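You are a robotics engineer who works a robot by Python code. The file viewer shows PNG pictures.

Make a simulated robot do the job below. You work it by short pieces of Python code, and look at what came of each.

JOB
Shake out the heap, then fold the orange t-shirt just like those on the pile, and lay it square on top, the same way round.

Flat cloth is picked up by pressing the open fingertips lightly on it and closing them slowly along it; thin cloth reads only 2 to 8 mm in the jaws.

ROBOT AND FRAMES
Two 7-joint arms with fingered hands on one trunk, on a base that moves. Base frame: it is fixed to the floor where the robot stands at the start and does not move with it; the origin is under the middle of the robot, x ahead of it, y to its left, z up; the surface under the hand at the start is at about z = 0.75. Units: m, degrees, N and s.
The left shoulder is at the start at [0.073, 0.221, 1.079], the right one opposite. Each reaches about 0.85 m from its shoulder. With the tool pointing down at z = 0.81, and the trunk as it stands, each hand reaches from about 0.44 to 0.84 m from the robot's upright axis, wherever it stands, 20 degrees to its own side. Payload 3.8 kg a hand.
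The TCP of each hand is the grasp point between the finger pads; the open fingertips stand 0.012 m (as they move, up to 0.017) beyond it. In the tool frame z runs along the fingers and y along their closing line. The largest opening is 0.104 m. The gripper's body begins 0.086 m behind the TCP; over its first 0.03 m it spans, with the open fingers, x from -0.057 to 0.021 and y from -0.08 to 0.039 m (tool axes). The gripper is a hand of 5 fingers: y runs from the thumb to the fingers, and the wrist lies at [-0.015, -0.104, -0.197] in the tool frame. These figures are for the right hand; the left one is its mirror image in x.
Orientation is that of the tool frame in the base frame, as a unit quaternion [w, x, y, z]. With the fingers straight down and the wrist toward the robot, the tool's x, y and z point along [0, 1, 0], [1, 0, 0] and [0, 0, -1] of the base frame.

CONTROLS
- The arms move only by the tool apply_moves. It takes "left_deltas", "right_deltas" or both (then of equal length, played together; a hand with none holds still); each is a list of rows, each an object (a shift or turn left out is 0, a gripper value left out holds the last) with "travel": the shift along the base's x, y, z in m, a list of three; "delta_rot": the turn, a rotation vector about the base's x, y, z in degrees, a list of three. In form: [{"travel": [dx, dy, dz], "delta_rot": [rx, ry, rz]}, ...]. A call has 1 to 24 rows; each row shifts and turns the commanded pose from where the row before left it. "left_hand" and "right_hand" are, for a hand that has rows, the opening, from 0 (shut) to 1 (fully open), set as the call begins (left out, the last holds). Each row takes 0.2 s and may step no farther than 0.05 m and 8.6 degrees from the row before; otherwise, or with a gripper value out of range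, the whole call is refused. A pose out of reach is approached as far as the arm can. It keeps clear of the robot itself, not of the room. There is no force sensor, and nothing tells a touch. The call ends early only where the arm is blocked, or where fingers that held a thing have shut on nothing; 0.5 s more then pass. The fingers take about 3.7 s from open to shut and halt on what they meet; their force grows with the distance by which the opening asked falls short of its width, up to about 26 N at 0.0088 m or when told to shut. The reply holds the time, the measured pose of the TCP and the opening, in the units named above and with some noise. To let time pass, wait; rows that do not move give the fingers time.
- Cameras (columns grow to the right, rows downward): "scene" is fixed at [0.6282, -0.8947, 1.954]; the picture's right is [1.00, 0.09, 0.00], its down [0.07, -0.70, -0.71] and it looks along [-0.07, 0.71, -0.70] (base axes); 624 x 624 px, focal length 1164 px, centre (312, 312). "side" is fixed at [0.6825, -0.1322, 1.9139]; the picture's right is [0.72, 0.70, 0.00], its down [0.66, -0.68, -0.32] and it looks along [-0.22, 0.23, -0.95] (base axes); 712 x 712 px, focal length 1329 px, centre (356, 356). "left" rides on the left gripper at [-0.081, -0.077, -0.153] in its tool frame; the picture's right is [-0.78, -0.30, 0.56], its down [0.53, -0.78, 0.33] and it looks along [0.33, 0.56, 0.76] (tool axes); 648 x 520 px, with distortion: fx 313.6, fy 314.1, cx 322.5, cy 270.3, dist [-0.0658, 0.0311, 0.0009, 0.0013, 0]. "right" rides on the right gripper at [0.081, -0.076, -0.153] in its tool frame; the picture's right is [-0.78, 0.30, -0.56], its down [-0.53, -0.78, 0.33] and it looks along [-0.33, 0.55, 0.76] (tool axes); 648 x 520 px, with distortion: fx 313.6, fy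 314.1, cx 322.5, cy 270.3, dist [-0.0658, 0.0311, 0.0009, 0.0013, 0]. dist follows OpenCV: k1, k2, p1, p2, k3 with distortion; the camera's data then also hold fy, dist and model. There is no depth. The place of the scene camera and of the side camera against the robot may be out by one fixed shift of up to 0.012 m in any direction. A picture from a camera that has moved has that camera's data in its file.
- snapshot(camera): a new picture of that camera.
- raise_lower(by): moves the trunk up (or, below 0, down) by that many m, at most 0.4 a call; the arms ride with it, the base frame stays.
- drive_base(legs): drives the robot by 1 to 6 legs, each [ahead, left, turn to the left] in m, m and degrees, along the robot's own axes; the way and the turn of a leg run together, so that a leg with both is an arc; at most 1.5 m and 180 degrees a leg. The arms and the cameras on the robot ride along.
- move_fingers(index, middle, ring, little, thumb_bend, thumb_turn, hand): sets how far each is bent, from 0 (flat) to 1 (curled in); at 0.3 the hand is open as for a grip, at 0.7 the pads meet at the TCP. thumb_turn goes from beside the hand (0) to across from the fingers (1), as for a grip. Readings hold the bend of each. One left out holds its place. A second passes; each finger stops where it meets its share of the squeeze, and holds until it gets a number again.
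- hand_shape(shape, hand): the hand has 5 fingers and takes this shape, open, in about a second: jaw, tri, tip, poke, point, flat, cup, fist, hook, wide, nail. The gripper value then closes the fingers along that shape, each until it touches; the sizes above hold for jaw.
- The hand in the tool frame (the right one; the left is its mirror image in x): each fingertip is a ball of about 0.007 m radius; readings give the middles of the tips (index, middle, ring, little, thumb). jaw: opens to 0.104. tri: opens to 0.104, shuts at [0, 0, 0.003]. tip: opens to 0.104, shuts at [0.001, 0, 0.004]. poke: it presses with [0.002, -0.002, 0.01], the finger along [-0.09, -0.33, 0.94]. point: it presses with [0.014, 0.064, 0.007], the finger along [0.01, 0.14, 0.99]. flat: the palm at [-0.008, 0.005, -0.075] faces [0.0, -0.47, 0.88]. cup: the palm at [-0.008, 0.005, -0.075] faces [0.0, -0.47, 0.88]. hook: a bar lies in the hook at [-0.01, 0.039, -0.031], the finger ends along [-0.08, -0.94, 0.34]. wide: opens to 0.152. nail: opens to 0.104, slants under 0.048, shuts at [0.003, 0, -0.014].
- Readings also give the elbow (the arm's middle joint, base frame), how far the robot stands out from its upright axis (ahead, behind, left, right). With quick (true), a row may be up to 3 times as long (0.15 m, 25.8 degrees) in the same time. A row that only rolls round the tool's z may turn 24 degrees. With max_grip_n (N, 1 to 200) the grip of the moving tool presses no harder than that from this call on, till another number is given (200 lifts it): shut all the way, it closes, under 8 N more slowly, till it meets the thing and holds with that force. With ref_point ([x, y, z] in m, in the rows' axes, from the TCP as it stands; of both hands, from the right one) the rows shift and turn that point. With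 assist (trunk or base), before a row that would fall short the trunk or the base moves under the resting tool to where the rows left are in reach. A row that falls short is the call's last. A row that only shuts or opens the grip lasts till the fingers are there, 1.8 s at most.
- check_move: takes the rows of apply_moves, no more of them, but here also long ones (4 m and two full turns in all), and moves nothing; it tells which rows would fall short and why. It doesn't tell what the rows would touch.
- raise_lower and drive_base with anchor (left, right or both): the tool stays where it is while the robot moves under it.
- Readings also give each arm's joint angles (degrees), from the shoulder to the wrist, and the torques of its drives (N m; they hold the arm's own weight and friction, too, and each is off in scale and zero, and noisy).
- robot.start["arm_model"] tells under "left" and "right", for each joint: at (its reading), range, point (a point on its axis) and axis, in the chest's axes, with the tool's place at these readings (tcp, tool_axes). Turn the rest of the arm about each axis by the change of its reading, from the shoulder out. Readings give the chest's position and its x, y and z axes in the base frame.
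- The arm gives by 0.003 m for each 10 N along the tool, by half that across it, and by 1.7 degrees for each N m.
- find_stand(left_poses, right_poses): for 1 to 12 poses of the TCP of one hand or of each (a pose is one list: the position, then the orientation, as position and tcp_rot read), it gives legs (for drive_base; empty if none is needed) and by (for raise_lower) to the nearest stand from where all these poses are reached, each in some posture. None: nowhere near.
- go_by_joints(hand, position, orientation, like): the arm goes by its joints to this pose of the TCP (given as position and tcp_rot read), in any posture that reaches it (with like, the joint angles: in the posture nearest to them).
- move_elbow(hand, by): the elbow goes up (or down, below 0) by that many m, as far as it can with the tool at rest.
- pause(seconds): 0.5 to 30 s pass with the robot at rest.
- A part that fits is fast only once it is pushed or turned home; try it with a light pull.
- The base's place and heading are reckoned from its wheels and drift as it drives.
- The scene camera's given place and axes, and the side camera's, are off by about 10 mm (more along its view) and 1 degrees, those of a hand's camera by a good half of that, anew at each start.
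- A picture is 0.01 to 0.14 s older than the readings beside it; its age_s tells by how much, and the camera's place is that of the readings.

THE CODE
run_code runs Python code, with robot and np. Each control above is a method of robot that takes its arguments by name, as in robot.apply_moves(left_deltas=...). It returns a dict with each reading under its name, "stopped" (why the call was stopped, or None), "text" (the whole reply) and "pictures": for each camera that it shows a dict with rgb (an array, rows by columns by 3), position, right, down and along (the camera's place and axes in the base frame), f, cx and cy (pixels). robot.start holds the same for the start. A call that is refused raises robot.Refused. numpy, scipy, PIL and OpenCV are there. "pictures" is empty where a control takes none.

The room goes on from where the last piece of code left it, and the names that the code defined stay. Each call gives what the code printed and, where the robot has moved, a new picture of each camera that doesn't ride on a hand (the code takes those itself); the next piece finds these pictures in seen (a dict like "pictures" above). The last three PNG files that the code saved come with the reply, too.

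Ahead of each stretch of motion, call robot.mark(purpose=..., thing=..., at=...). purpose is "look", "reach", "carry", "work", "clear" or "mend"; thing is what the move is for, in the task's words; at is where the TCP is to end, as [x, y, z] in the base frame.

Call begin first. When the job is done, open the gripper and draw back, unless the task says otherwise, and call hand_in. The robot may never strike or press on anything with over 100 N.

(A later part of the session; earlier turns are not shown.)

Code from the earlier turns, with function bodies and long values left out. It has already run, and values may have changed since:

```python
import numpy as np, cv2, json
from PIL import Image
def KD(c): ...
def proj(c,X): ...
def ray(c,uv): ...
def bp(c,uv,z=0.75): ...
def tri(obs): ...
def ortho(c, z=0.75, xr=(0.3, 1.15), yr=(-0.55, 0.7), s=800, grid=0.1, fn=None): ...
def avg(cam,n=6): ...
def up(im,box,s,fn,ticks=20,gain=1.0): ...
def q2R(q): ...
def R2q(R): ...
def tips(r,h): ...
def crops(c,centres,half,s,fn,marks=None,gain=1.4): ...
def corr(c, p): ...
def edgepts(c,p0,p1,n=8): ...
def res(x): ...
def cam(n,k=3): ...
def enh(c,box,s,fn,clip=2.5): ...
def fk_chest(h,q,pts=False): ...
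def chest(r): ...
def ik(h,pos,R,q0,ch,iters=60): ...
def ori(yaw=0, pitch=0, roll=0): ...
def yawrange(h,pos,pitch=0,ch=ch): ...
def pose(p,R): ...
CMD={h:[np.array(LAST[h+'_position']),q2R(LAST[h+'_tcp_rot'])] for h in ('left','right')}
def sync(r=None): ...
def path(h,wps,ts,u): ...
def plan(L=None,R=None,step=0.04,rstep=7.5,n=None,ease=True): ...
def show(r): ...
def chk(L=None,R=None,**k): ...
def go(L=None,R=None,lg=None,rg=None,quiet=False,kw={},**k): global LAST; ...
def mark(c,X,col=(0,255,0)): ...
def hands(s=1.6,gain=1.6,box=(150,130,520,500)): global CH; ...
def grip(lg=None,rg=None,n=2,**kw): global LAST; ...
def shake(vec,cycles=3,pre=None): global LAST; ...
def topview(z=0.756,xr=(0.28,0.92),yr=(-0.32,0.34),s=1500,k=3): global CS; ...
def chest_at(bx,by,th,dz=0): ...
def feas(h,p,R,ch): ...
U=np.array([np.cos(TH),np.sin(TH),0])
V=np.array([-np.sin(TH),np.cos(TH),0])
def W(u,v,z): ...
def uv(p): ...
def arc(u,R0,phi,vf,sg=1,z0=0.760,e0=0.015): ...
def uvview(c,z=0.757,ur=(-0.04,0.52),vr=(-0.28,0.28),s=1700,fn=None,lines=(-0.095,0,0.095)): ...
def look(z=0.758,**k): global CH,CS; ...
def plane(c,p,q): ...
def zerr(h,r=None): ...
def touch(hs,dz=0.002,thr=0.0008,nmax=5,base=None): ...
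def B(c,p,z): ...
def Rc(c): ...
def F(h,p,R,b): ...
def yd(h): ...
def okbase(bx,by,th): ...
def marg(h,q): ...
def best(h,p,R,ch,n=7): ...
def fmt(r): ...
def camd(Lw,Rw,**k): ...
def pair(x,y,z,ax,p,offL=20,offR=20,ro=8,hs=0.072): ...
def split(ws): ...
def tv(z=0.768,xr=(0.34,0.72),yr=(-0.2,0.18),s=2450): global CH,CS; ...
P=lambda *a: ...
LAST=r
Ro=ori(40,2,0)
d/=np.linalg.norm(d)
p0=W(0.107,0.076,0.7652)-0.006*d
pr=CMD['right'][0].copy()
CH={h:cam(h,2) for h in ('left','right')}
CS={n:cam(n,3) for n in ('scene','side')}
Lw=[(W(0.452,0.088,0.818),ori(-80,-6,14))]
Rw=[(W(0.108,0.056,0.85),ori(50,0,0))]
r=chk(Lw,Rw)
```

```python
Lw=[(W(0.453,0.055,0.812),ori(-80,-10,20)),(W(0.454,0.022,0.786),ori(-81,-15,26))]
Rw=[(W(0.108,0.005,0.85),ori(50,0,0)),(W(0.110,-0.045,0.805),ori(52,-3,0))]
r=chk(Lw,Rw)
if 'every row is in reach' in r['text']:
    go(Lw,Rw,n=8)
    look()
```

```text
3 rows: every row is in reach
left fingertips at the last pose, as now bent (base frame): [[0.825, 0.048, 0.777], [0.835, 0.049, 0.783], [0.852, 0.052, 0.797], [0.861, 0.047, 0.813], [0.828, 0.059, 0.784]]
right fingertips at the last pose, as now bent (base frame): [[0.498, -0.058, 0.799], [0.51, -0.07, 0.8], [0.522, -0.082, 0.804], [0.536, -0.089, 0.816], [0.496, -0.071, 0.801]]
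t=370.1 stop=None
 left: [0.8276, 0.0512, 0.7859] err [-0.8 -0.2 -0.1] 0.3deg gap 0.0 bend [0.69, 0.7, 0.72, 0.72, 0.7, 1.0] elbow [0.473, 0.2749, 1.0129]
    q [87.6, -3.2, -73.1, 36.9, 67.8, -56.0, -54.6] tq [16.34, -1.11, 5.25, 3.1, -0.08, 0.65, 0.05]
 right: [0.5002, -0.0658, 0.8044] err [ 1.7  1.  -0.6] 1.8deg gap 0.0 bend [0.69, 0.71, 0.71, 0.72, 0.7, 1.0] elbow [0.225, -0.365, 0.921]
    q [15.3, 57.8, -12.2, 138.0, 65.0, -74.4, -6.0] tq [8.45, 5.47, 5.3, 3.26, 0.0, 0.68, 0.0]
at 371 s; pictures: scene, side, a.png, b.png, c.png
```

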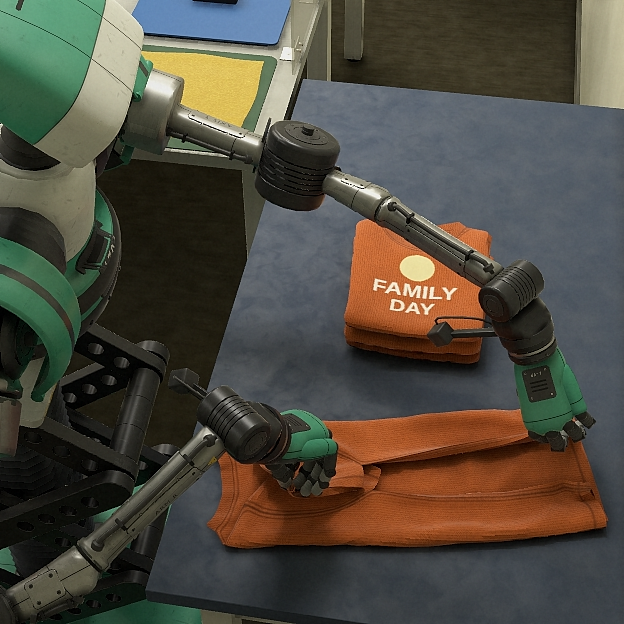

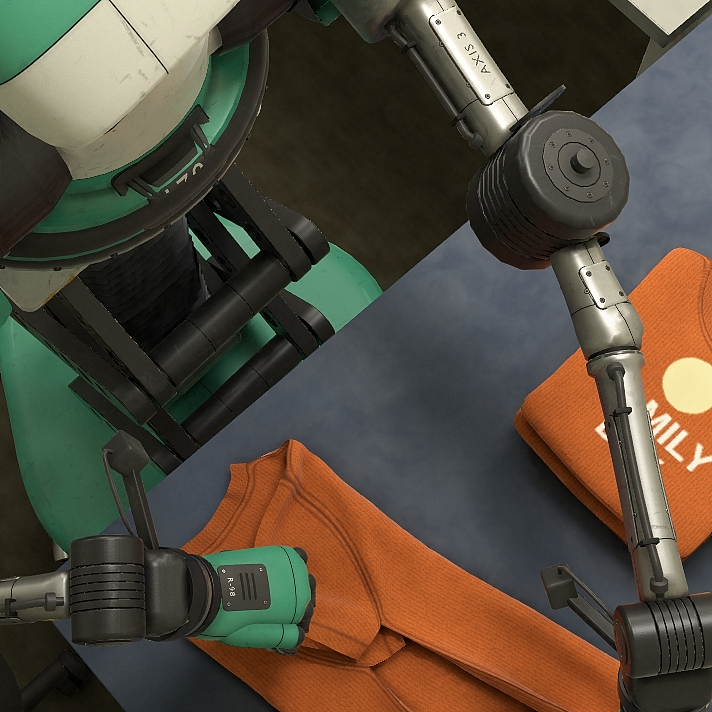

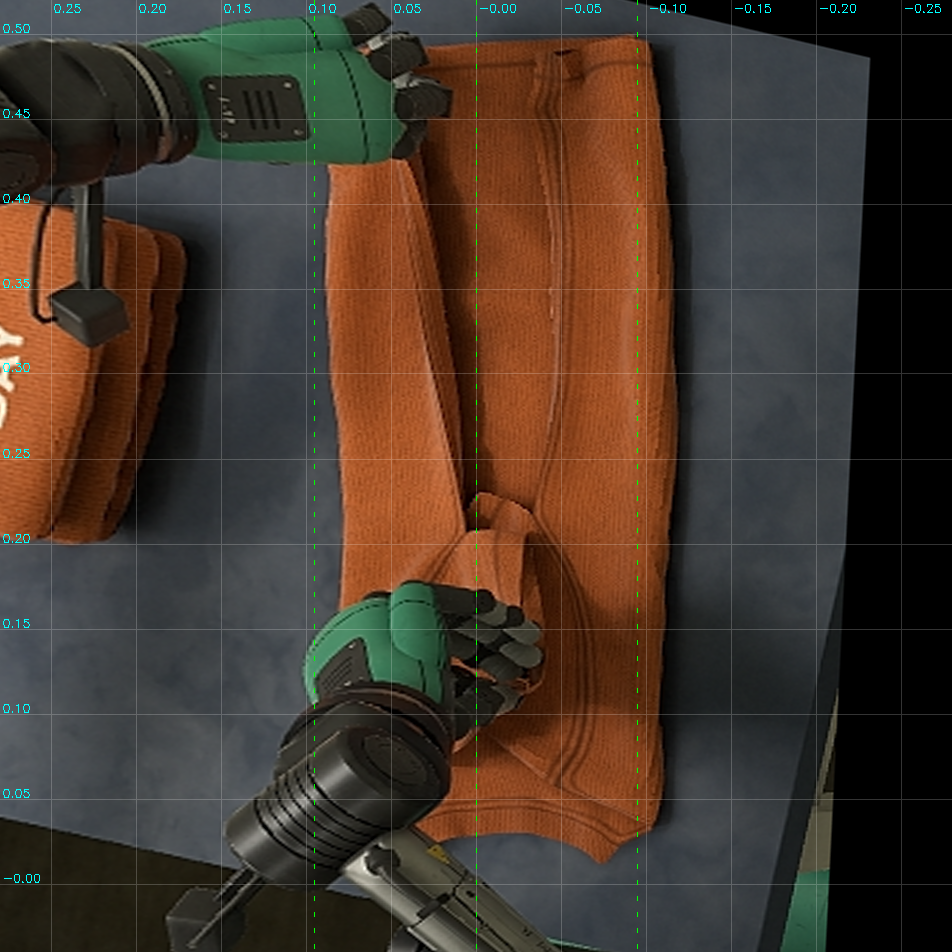

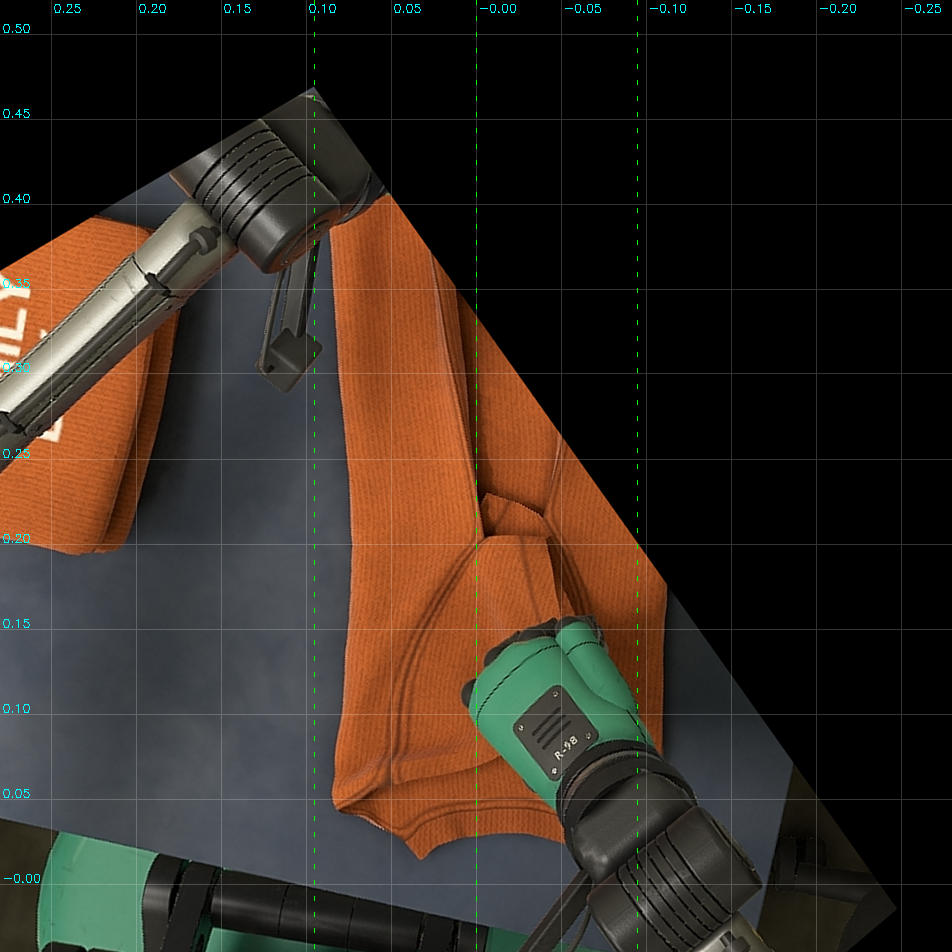

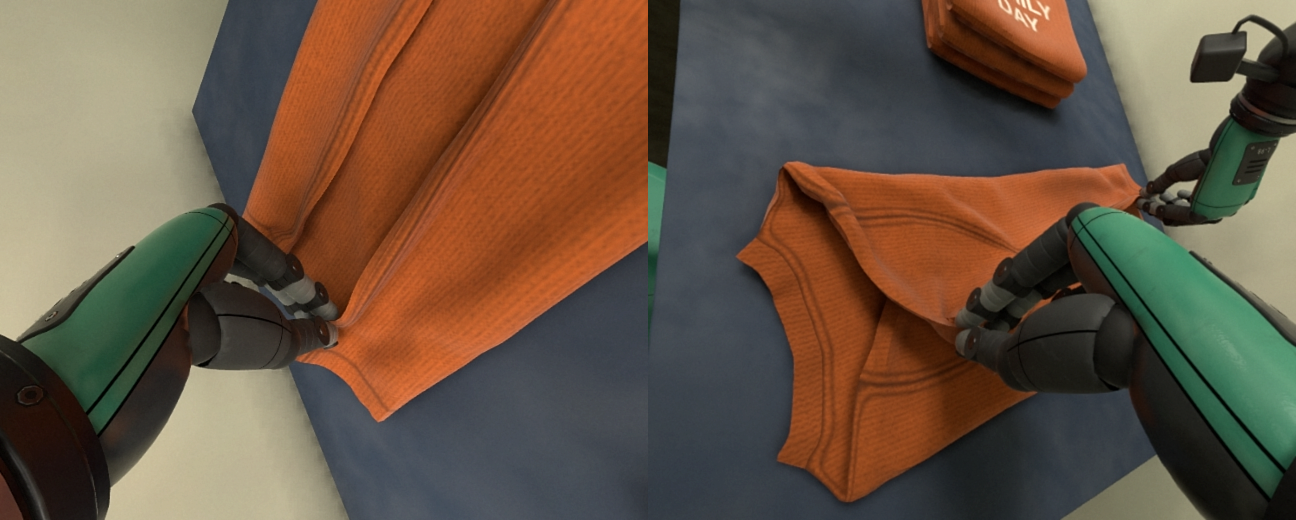

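```python
Lw=[(W(0.454,0.012,0.777),ori(-81,-15,26))]
Rw=[(W(0.111,-0.060,0.776),ori(54,-3,0))]
r=chk(Lw+[(W(0.438,0.012,0.774),ori(-81,-15,26))],Rw+[(W(0.094,-0.060,0.768),ori(54,-3,0))])
if 'every row is in reach' in r['text']:
    go(Lw,Rw,n=4)
    touch(['left','right'],dz=0.002,thr=0.0008,nmax=5)
    for h in ('left','right'):
        T=tips(LAST,h);print(h,[ (uv(t),round(float(t[2]),4)) for t in T])
    look()
```

```text
2 rows: every row is in reach
left fingertips at the last pose, as now bent (base frame): [[0.81, 0.036, 0.765], [0.821, 0.037, 0.771], [0.838, 0.04, 0.785], [0.847, 0.035, 0.801], [0.814, 0.046, 0.772]]
right fingertips at the last pose, as now bent (base frame): [[0.484, -0.076, 0.762], [0.497, -0.087, 0.763], [0.509, -0.099, 0.766], [0.523, -0.105, 0.779], [0.483, -0.088, 0.764]]
t=371.8 stop=None
 left: [0.8288, 0.0417, 0.7768] err [-1.2  0.2 -0.2] 0.2deg gap 0.0 bend [0.69, 0.7, 0.72, 0.72, 0.7, 1.0] elbow [0.4709, 0.2549, 1.021]
    q [89.7, -7.1, -80.0, 30.0, 75.1, -52.8, -56.5] tq [15.72, -0.9, 4.26, 2.18, -0.11, 0.62, 0.06]
 right: [0.5026, -0.0802, 0.7755] err [ 0.8  1.3 -0.5] 1.3deg gap 0.0 bend [0.69, 0.71, 0.71, 0.72, 0.7, 1.0] elbow [0.2098, -0.369, 0.9241]
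    q [10.0, 59.1, -10.9, 134.8, 65.6, -69.5, -12.3] tq [7.7, 5.34, 5.45, 2.75, 0.05, 0.74, -0.13]
left 0.775 0.1 [15.61, -1.74, 4.74, 1.92, 0.04, 0.64, -0.01] [0.69, 0.7, 0.72, 0.72, 0.7, 1.0]
right 0.774 0.3 [7.61, 5.43, 5.57, 3.38, 0.13, 0.68, -0.06] [0.69, 0.71, 0.71, 0.72, 0.7, 1.0]
left 0.773 -0.3 [16.13, -1.65, 4.39, 2.14, 0.0, 0.56, 0.02] [0.69, 0.7, 0.72, 0.72, 0.7, 1.0]
right 0.772 0.1 [7.13, 5.15, 5.44, 3.46, 0.13, 0.68, -0.05] [0.69, 0.71, 0.71, 0.72, 0.7, 1.0]
left 0.771 0.6 [15.32, -1.9, 4.57, 1.91, 0.09, 0.61, 0.0] [0.69, 0.7, 0.72, 0.72, 0.7, 1.0]
right 0.77 0.6 [7.66, 5.48, 5.0, 2.77, 0.04, 0.67, -0.12] [0.69, 0.71, 0.71, 0.72, 0.7, 1.0]
left 0.769 0.5 [15.12, -1.72, 4.1, 1.89, -0.02, 0.51, 0.05] [0.69, 0.7, 0.72, 0.72, 0.7, 1.0]
right 0.768 1.1 [6.46, 5.4, 4.73, 2.85, 0.13, 0.47, -0.15] [0.69, 0.71, 0.71, 0.72, 0.7, 1.0]
left 0.767 1.5 [13.8, -1.63, 3.69, 1.8, 0.1, 0.26, 0.08] [0.69, 0.7, 0.72, 0.72, 0.7, 1.0]
left [((0.4496, 0.0095), 0.7598), ((0.4605, 0.0084), 0.7648), ((0.4766, 0.0088), 0.7802), ((0.4853, 0.0025), 0.7959), ((0.4548, 0.018), 0.7666)]
right [((0.1116, -0.051), 0.7633), ((0.1231, -0.0642), 0.7653), ((0.133, -0.0777), 0.7672), ((0.1464, -0.086), 0.7807), ((0.1083, -0.063), 0.765)]
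at 375 s; pictures: scene, side, a.png, b.png, c.png
```

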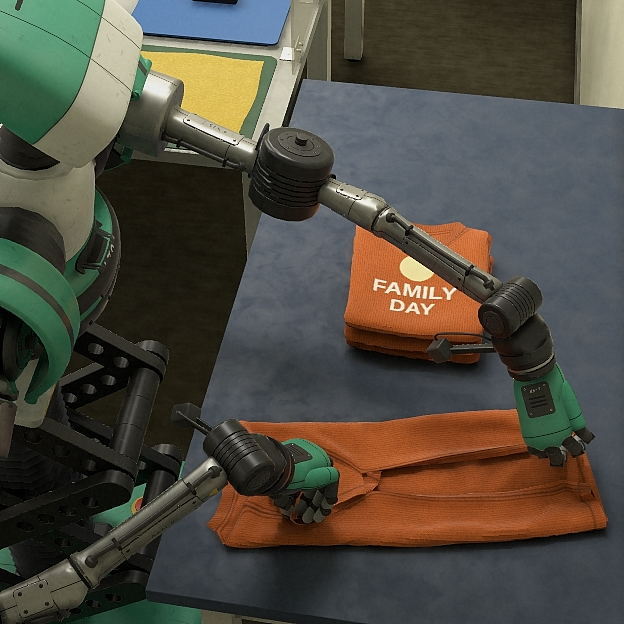

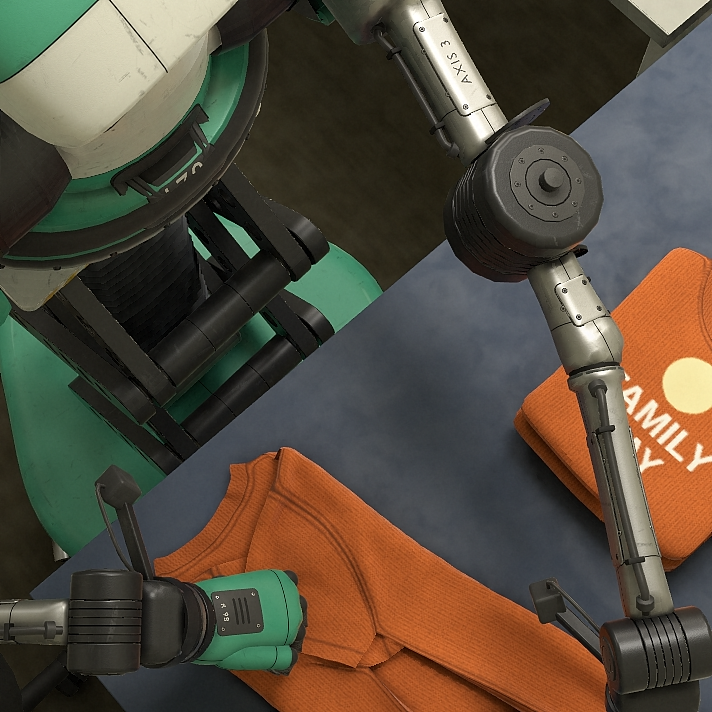

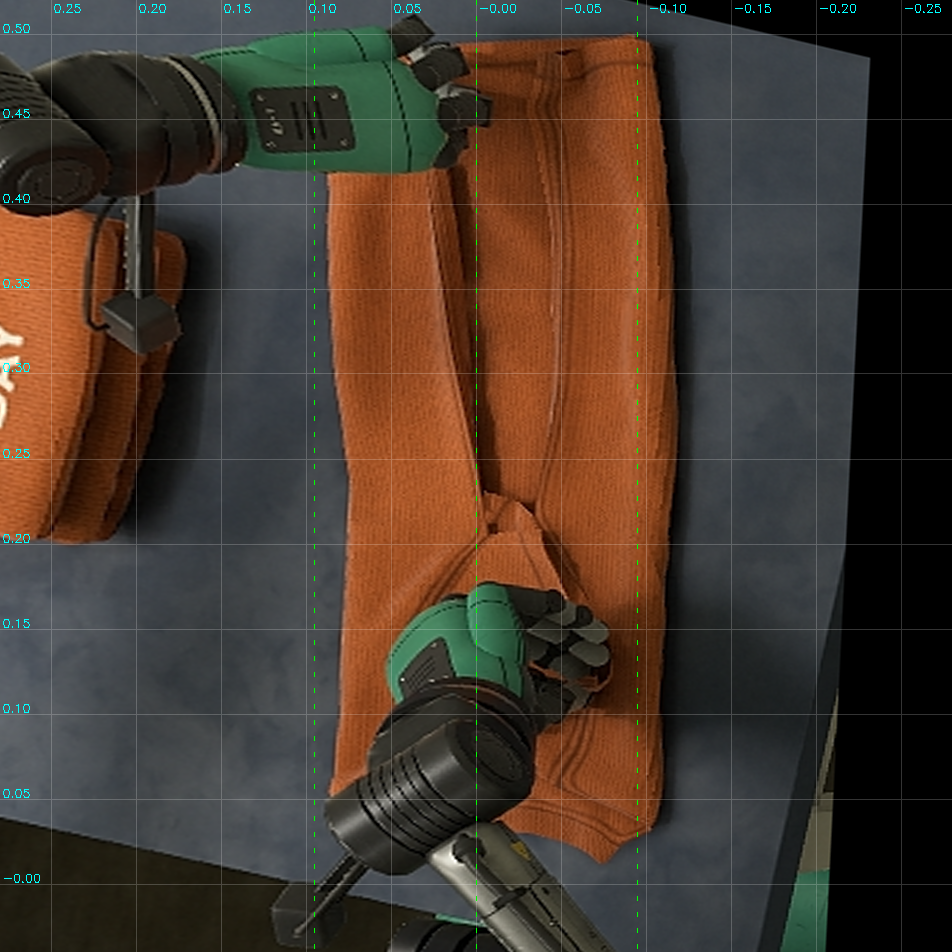

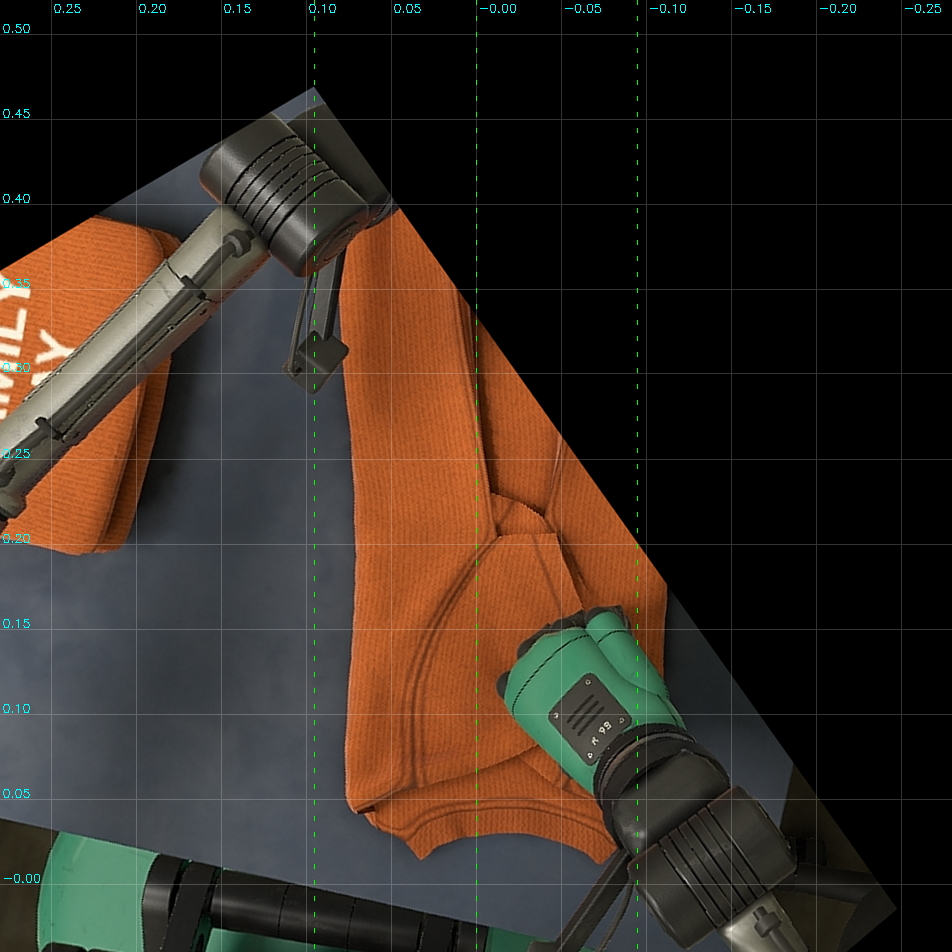

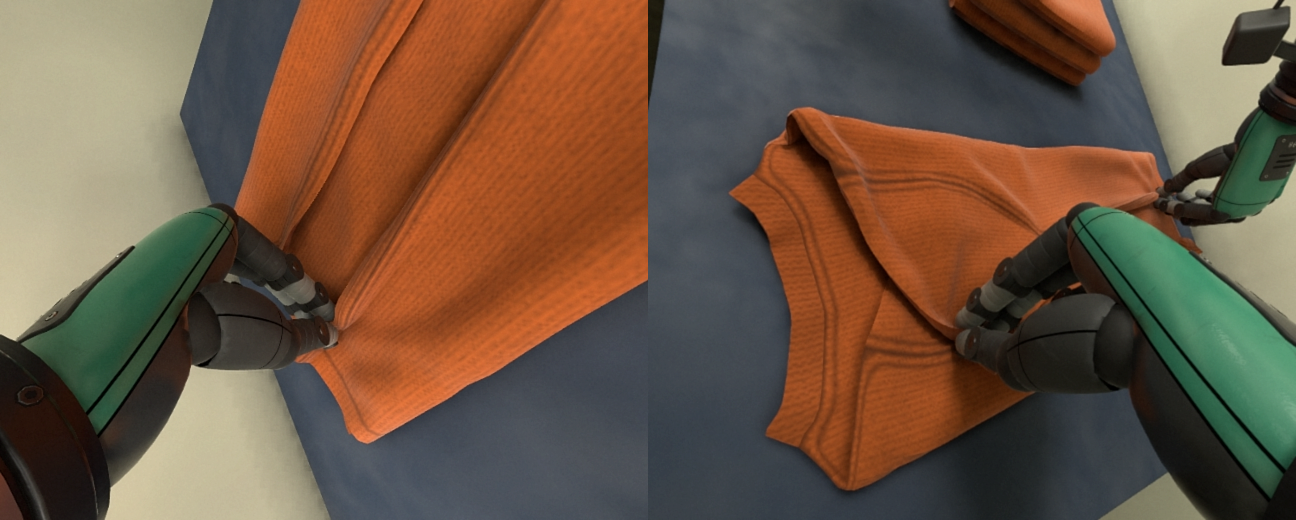

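```python
robot.mark(purpose='work',thing='orange t-shirt (slide the strip clear of the wall)',at=(CMD['right'][0]-0.016*U).tolist())
go(L=[(CMD['left'][0]-0.016*U+[0,0,0.0003],None)],R=[(CMD['right'][0]-0.017*U-[0,0,0.0007],None)],n=5)
look()
```

```text
t=376.0 stop=None
 left: [0.8131, 0.0394, 0.7687] err [-1.   0.3  1.4] 0.3deg gap 0.0 bend [0.69, 0.7, 0.72, 0.72, 0.7, 1.0] elbow [0.473, 0.2801, 1.0121]
    q [88.2, -2.1, -81.7, 40.6, 71.5, -52.8, -49.2] tq [13.86, -1.01, 4.85, 1.89, 0.01, 0.16, 0.11]
 right: [0.4875, -0.0826, 0.7679] err [2.5 1.5 0.6] 1.6deg gap 0.0 bend [0.69, 0.71, 0.71, 0.72, 0.7, 1.0] elbow [0.1951, -0.3749, 0.933]
    q [3.6, 61.1, -7.7, 137.0, 65.2, -66.4, -12.8] tq [5.05, 6.19, 4.45, 2.81, 0.24, 0.26, -0.06]
at 376 s; pictures: scene, side, a.png, b.png, c.png
```

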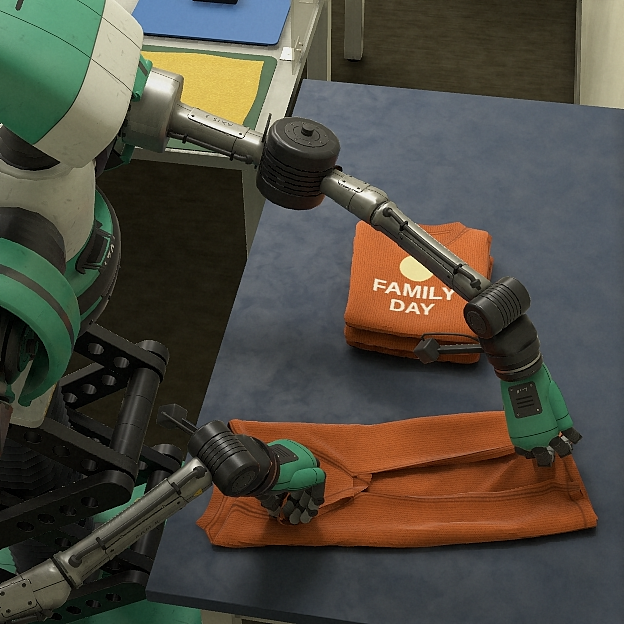

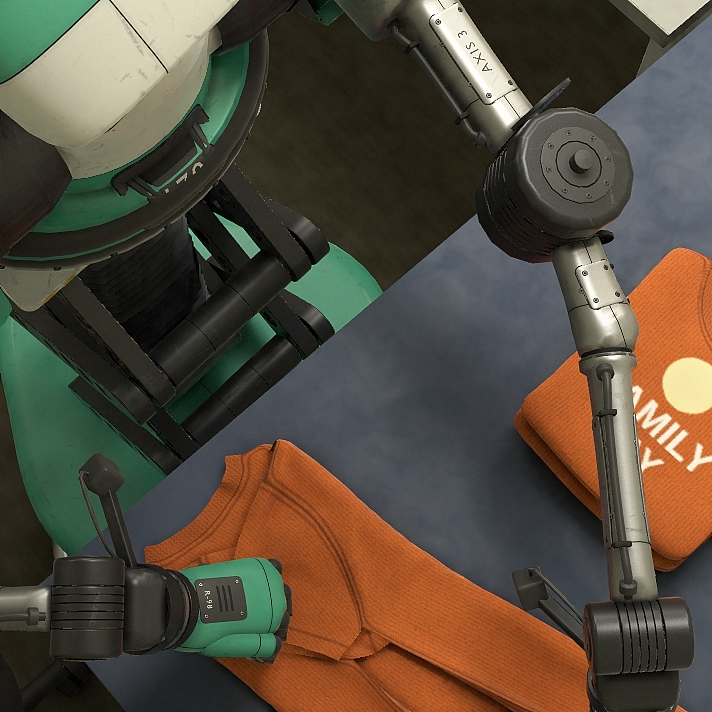

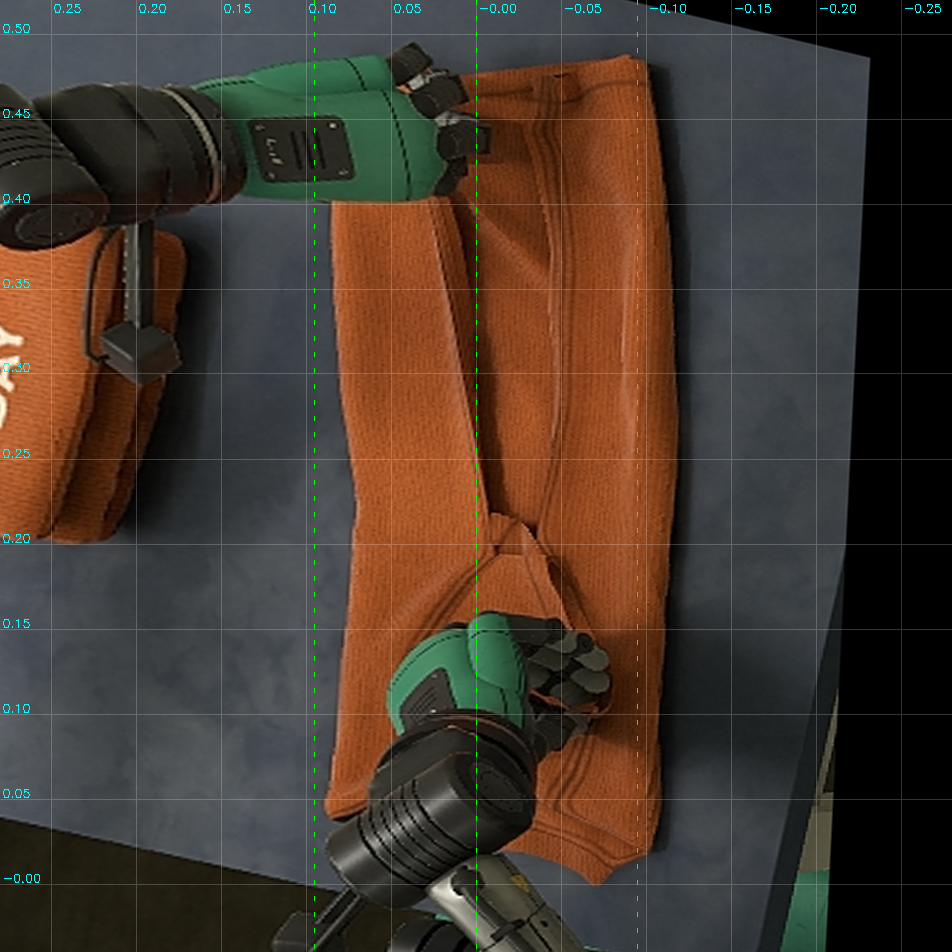

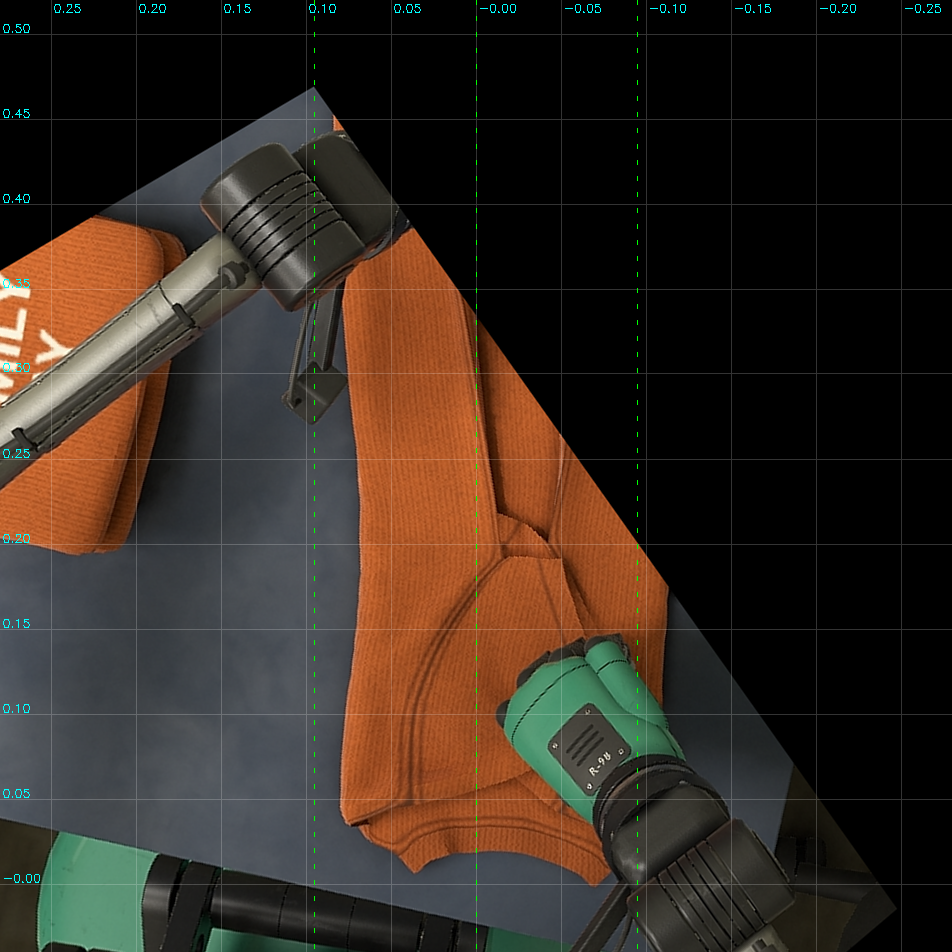

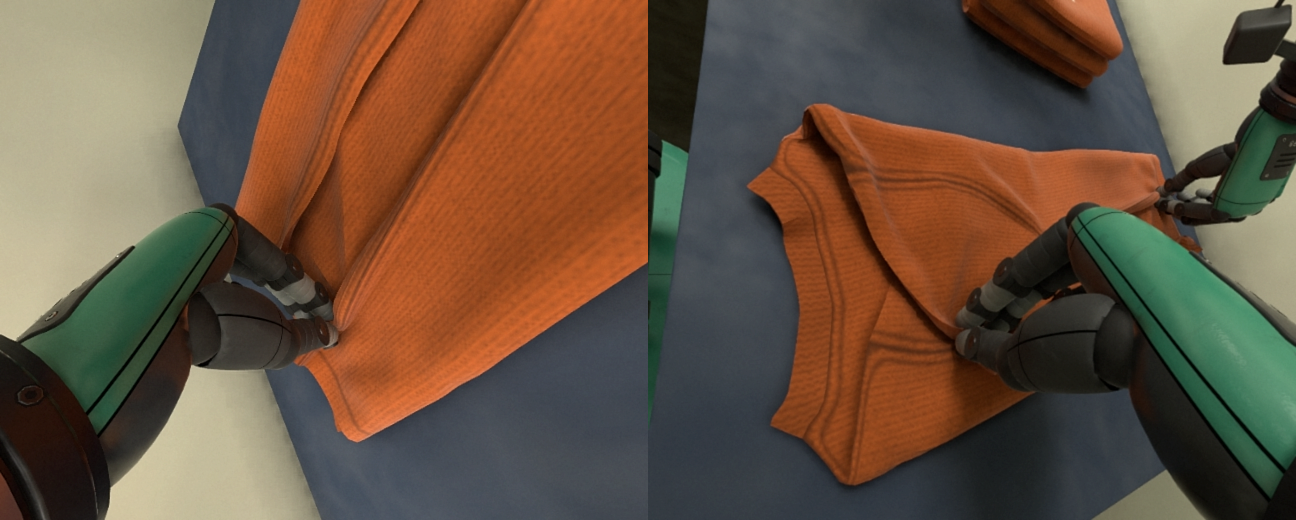

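```python
robot.mark(purpose='clear',thing='orange t-shirt',at=(CMD['right'][0]+[0,0,0.04]).tolist())
pl=CMD['left'][0].copy();pr=CMD['right'][0].copy()
go(L=[(pl+[0,0,0.011]-0.005*V,None)],R=[(pr+[0,0,0.008],None)],lg=0.24,rg=0.22,n=5,ease=False,quiet=True)
go(L=[(pl+[0,0,0.04]-0.012*V,ori(-78,-10,20))],R=[(pr+[0,0,0.04]+0.008*U-0.004*V,ori(52,-2,0))],n=3)
look()
```

```text
t=378.4 stop=None
 left: [0.8149, 0.0267, 0.8071] err [-1.1 -0.6 -0.2] 0.4deg gap 0.0261 bend [0.6, 0.6, 0.61, 0.6, 0.6, 1.0] elbow [0.4759, 0.266, 1.0349]
    q [92.8, -4.8, -80.7, 34.3, 81.9, -55.7, -49.7] tq [16.7, -0.96, 5.44, 1.71, 0.13, 0.59, 0.03]
 right: [0.4949, -0.0853, 0.8069] err [ 1.4  1.5 -0.4] 1.8deg gap 0.0245 bend [0.61, 0.62, 0.61, 0.62, 0.6, 1.0] elbow [0.2051, -0.3799, 0.9411]
    q [7.3, 62.5, -3.9, 138.9, 69.7, -70.2, -8.8] tq [7.31, 5.93, 5.54, 2.9, 0.07, 0.76, -0.12]
at 378 s; pictures: scene, side, a.png, b.png, c.png
```

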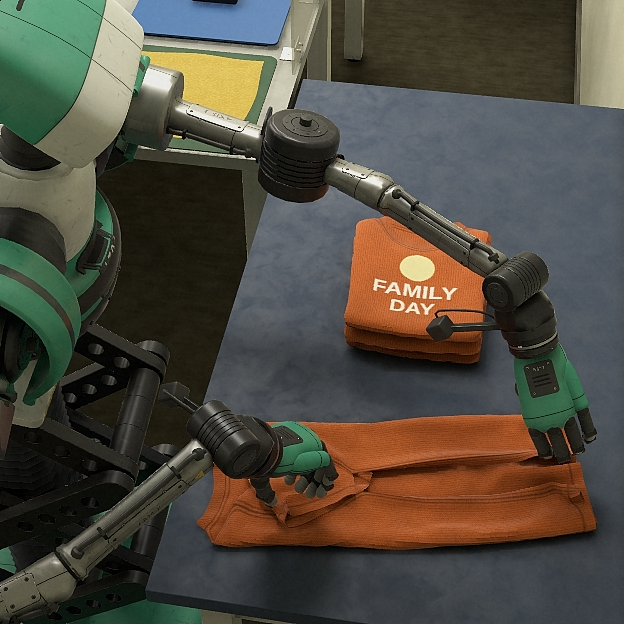

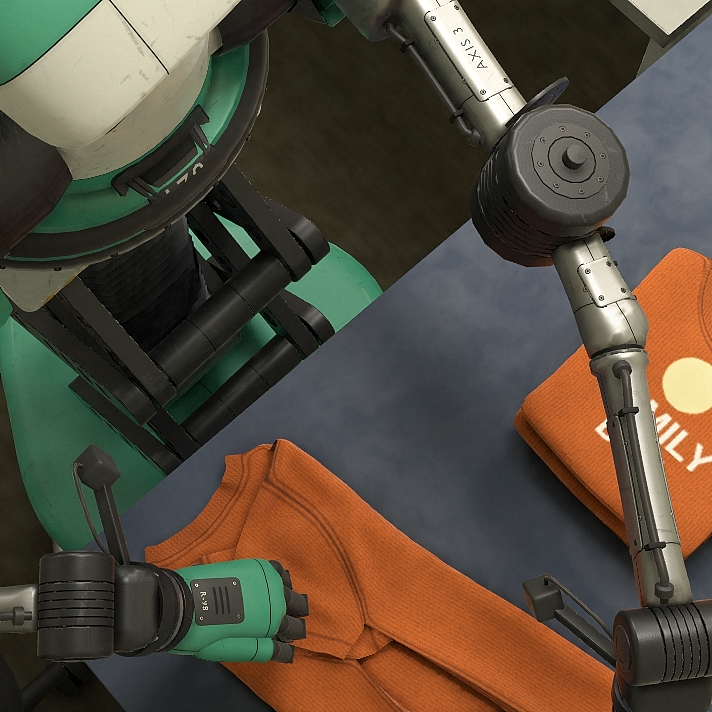

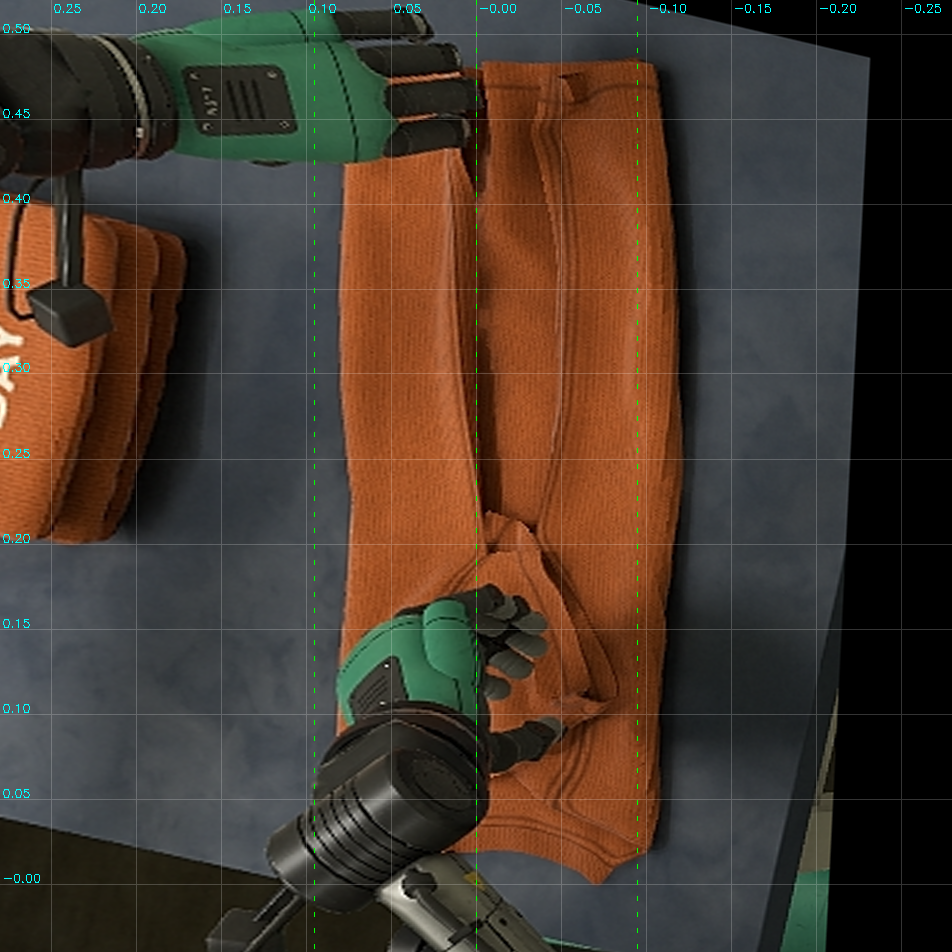

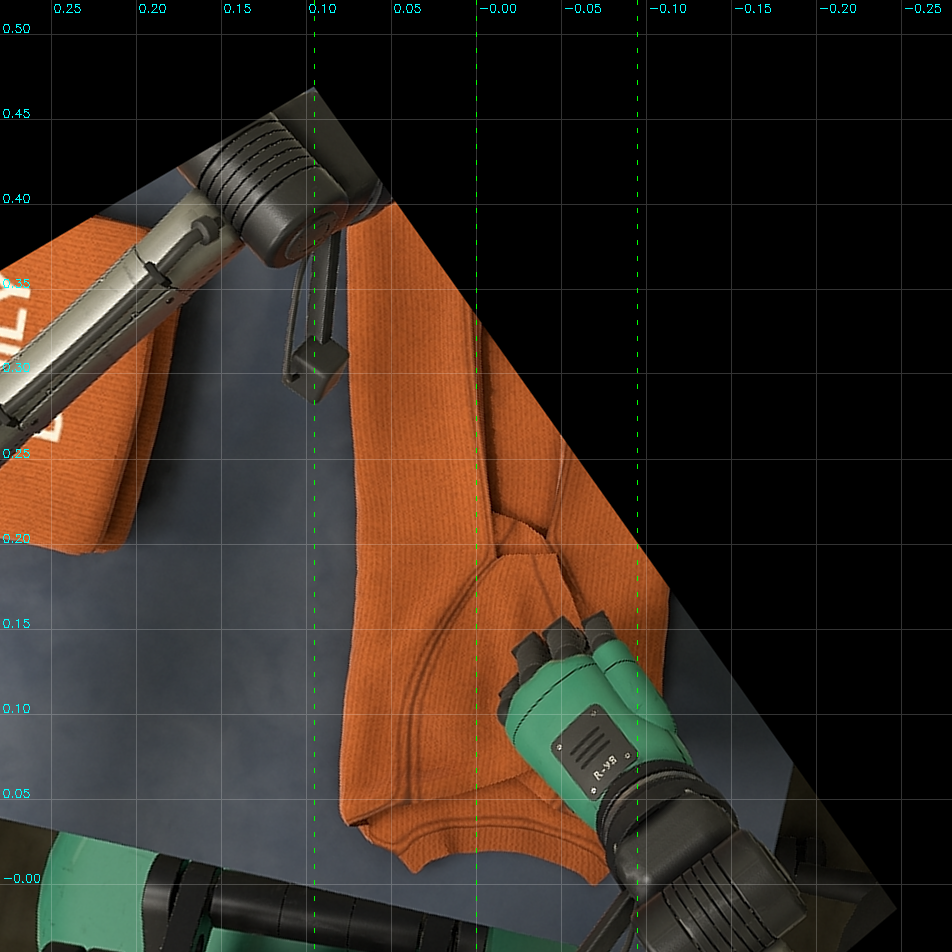

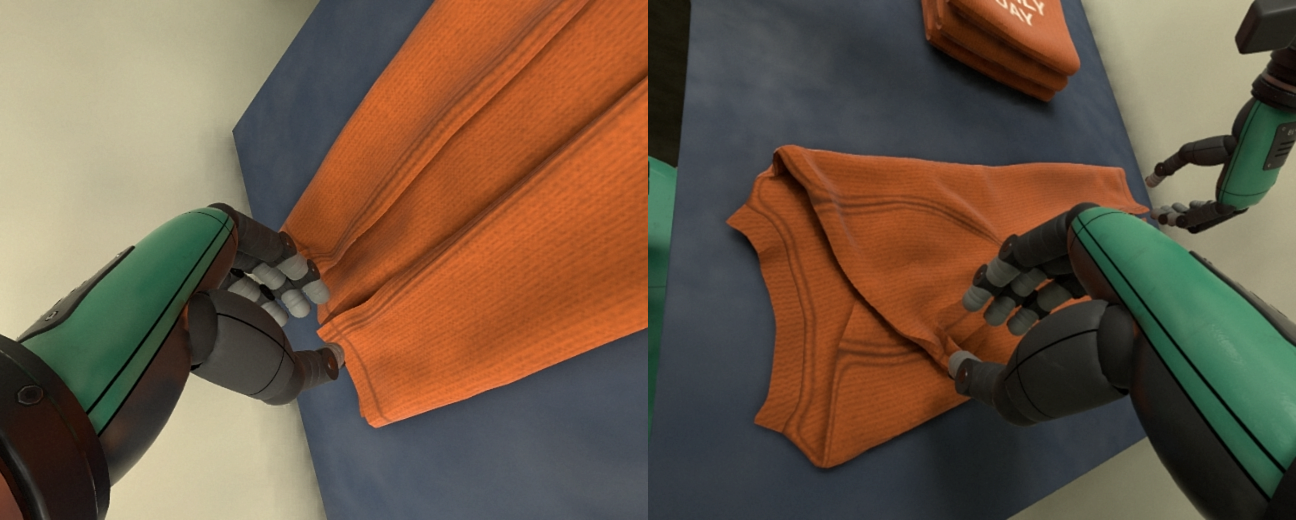

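```python
for yl,yr,ro in [(-13,10,4),(-20,10,5),(-25,8,5),(-20,12,7),(-25,12,6)]:
    Lw=[(W(0.462,0.055,0.815),ori(-50,0,6)),(W(0.474,0.058,0.785),ori(yl,4,-ro))]
    Rw=[(W(0.25,-0.10,0.83),ori(35,0,3)),(W(0.476,-0.086,0.785),ori(yr,3,ro))]
    print(yl,yr,ro,camd(Lw,Rw).round(3))
Lw=[(W(0.462,0.055,0.815),ori(-50,0,6)),(W(0.474,0.058,0.785),ori(-22,4,-6))]
Rw=[(W(0.25,-0.10,0.83),ori(35,0,3)),(W(0.476,-0.086,0.785),ori(11,3,6))]
r=chk(Lw,Rw)
print(LAST['text'])
```

```text
-13 10 4 [0.329 0.316 0.301 0.284 0.262 0.234 0.197 0.158 0.119 0.085 0.059 0.049]
-20 10 5 [0.329 0.316 0.301 0.284 0.262 0.234 0.2   0.164 0.128 0.097 0.075 0.067]
-25 8 5 [0.329 0.316 0.301 0.284 0.262 0.234 0.201 0.165 0.131 0.101 0.081 0.074]
-20 12 7 [0.329 0.316 0.301 0.284 0.262 0.235 0.202 0.168 0.136 0.107 0.087 0.078]
-25 12 6 [0.329 0.316 0.301 0.284 0.262 0.235 0.203 0.17  0.138 0.11  0.091 0.083]
11 rows: every row is in reach
left fingertips at the last pose, as now bent (base frame): [[0.858, 0.077, 0.783], [0.864, 0.093, 0.781], [0.871, 0.108, 0.783], [0.878, 0.123, 0.793], [0.823, 0.098, 0.78]]
right fingertips at the last pose, as now bent (base frame): [[0.885, -0.04, 0.782], [0.888, -0.057, 0.78], [0.892, -0.073, 0.781], [0.898, -0.089, 0.793], [0.848, -0.055, 0.781]]
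time: 378.4
left_position: [0.8149, 0.0267, 0.8071]
left_tcp_rot: [-0.105, 0.978, 0.085, 0.162]
left_finger_gap: 0.0261
left_shape: jaw
left_bend: [0.6, 0.6, 0.61, 0.6, 0.6, 1.0]
left_fingertips: [[-0.0052, 0.0194, 0.0034], [0.0107, 0.0188, 0.004], [0.0281, 0.0199, -0.0002], [0.0436, 0.0223, -0.0124], [0.0005, -0.0211, 0.0026]]
left_joint angles: [92.8, -4.8, -80.7, 34.3, 81.9, -55.7, -49.7]
left_joint torques: [16.7, -0.96, 5.44, 1.71, 0.13, 0.59, 0.03]
left_elbow: [0.4759, 0.266, 1.0349]
right_position: [0.4949, -0.0853, 0.8069]
right_tcp_rot: [-0.008, 0.312, 0.95, -0.022]
right_finger_gap: 0.0245
right_shape: jaw
right_bend: [0.61, 0.62, 0.61, 0.62, 0.6, 1.0]
right_fingertips: [[0.0057, 0.019, 0.0038], [-0.0111, 0.0176, 0.0035], [-0.0268, 0.0189, 0.0011], [-0.0433, 0.0211, -0.0119], [0.0008, -0.0206, 0.0029]]
right_joint angles: [7.3, 62.5, -3.9, 138.9, 69.7, -70.2, -8.8]
right_joint torques: [7.31, 5.93, 5.54, 2.9, 0.07, 0.76, -0.12]
right_elbow: [0.2051, -0.3799, 0.9411]
left joints allow a turn about the tool's z of: [0.0, -110.0]
right joints allow a turn about the tool's z of: [10.0, -200.0]
trunk travel left (down, up): [-0.165, 0.291]
robot x, y, heading: [0.1145, 0.0978, -0.4]
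stands out: [0.75, 0.38, 0.36, 0.56]
chest position: [0.1514, 0.0995, 1.0886]
chest axes: [[0.9754, -0.0028, -0.2203], [0.0029, 1.0, 0.0001], [0.2203, -0.0007, 0.9754]]
at 378 s; pictures: scene, side
```

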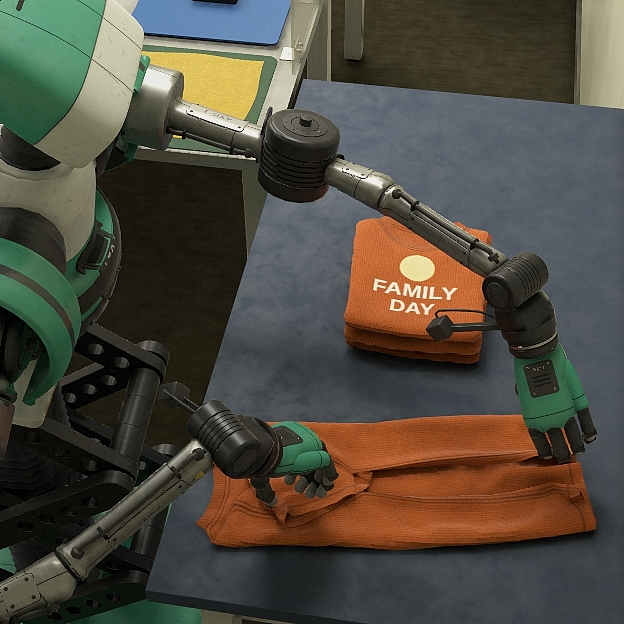

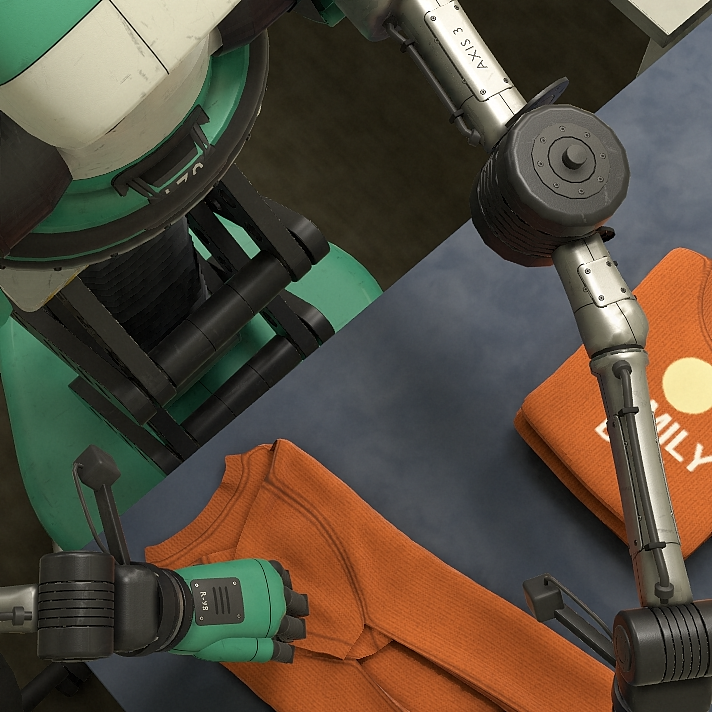

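```python
Lw=[(W(0.452,0.045,0.815),ori(-48,0,7)),(W(0.473,0.058,0.785),ori(-17,4,-5))]
Rw=[(W(0.25,-0.09,0.825),ori(35,0,3)),(W(0.475,-0.086,0.785),ori(12,3,5))]
print(camd(Lw,Rw).round(3))
r=chk(Lw,Rw)
if 'every row is in reach' in r['text']:
    robot.mark(purpose='reach',thing='orange t-shirt (hem corners)',at=W(0.475,-0.086,0.764).tolist())
    go(Lw,Rw,lg=0.33,rg=0.33,step=0.036)
    CS={n:cam(n,3) for n in ('scene','side')};CH={h:cam(h,2) for h in ('left','right')}
    uvview(CH['left'],0.757,ur=(0.38,0.58),vr=(-0.14,0.14),s=3300,fn='a.png')
    uvview(CH['right'],0.757,ur=(0.38,0.58),vr=(-0.14,0.14),s=3300,fn='b.png')
    Image.fromarray(np.clip(np.hstack([CH['left']['rgb'],CH['right']['rgb']])*1.3,0,255).astype(np.uint8)).save('c.png')
    for h in ('left','right'):
        T=tips(LAST,h);print(h,[ (uv(t),round(float(t[2]),4)) for t in T])
```

```text
[0.329 0.311 0.291 0.267 0.241 0.213 0.181 0.148 0.116 0.088 0.069 0.063]
11 rows: every row is in reach
left fingertips at the last pose, as now bent (base frame): [[0.858, 0.078, 0.783], [0.862, 0.094, 0.781], [0.868, 0.111, 0.784], [0.874, 0.125, 0.794], [0.821, 0.096, 0.78]]
right fingertips at the last pose, as now bent (base frame): [[0.884, -0.04, 0.782], [0.887, -0.057, 0.78], [0.892, -0.072, 0.782], [0.897, -0.088, 0.794], [0.847, -0.055, 0.781]]
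t=381.2 stop=None
 left: [0.8416, 0.0905, 0.7842] err [-0.2  0.6 -0.8] 0.3deg gap 0.0342 bend [0.57, 0.57, 0.57, 0.57, 0.57, 1.0] elbow [0.4739, 0.3501, 1.0091]
    q [87.8, 11.5, -82.4, 53.1, 58.8, -46.2, 33.6] tq [16.45, -1.13, 6.71, 2.21, -0.37, 0.58, 0.05]
 right: [0.8663, -0.0503, 0.785] err [0.8 1.9 0. ] 1.9deg gap 0.0346 bend [0.57, 0.57, 0.57, 0.57, 0.56, 1.0] elbow [0.4439, -0.179, 0.9461]
    q [70.0, 14.4, -33.8, 51.5, 39.4, -59.8, 2.6] tq [20.46, 0.64, 3.83, 5.55, 0.06, 0.95, -0.05]
left [((0.4918, 0.0427), 0.7823), ((0.4989, 0.058), 0.7809), ((0.5073, 0.0728), 0.7844), ((0.5159, 0.0866), 0.7944), ((0.4516, 0.0695), 0.7792)]
right [((0.4994, -0.076), 0.7824), ((0.5019, -0.0928), 0.7815), ((0.5028, -0.1089), 0.7832), ((0.5064, -0.1254), 0.7948), ((0.451, -0.0866), 0.7803)]
at 381 s; pictures: scene, side, a.png, b.png, c.png
```

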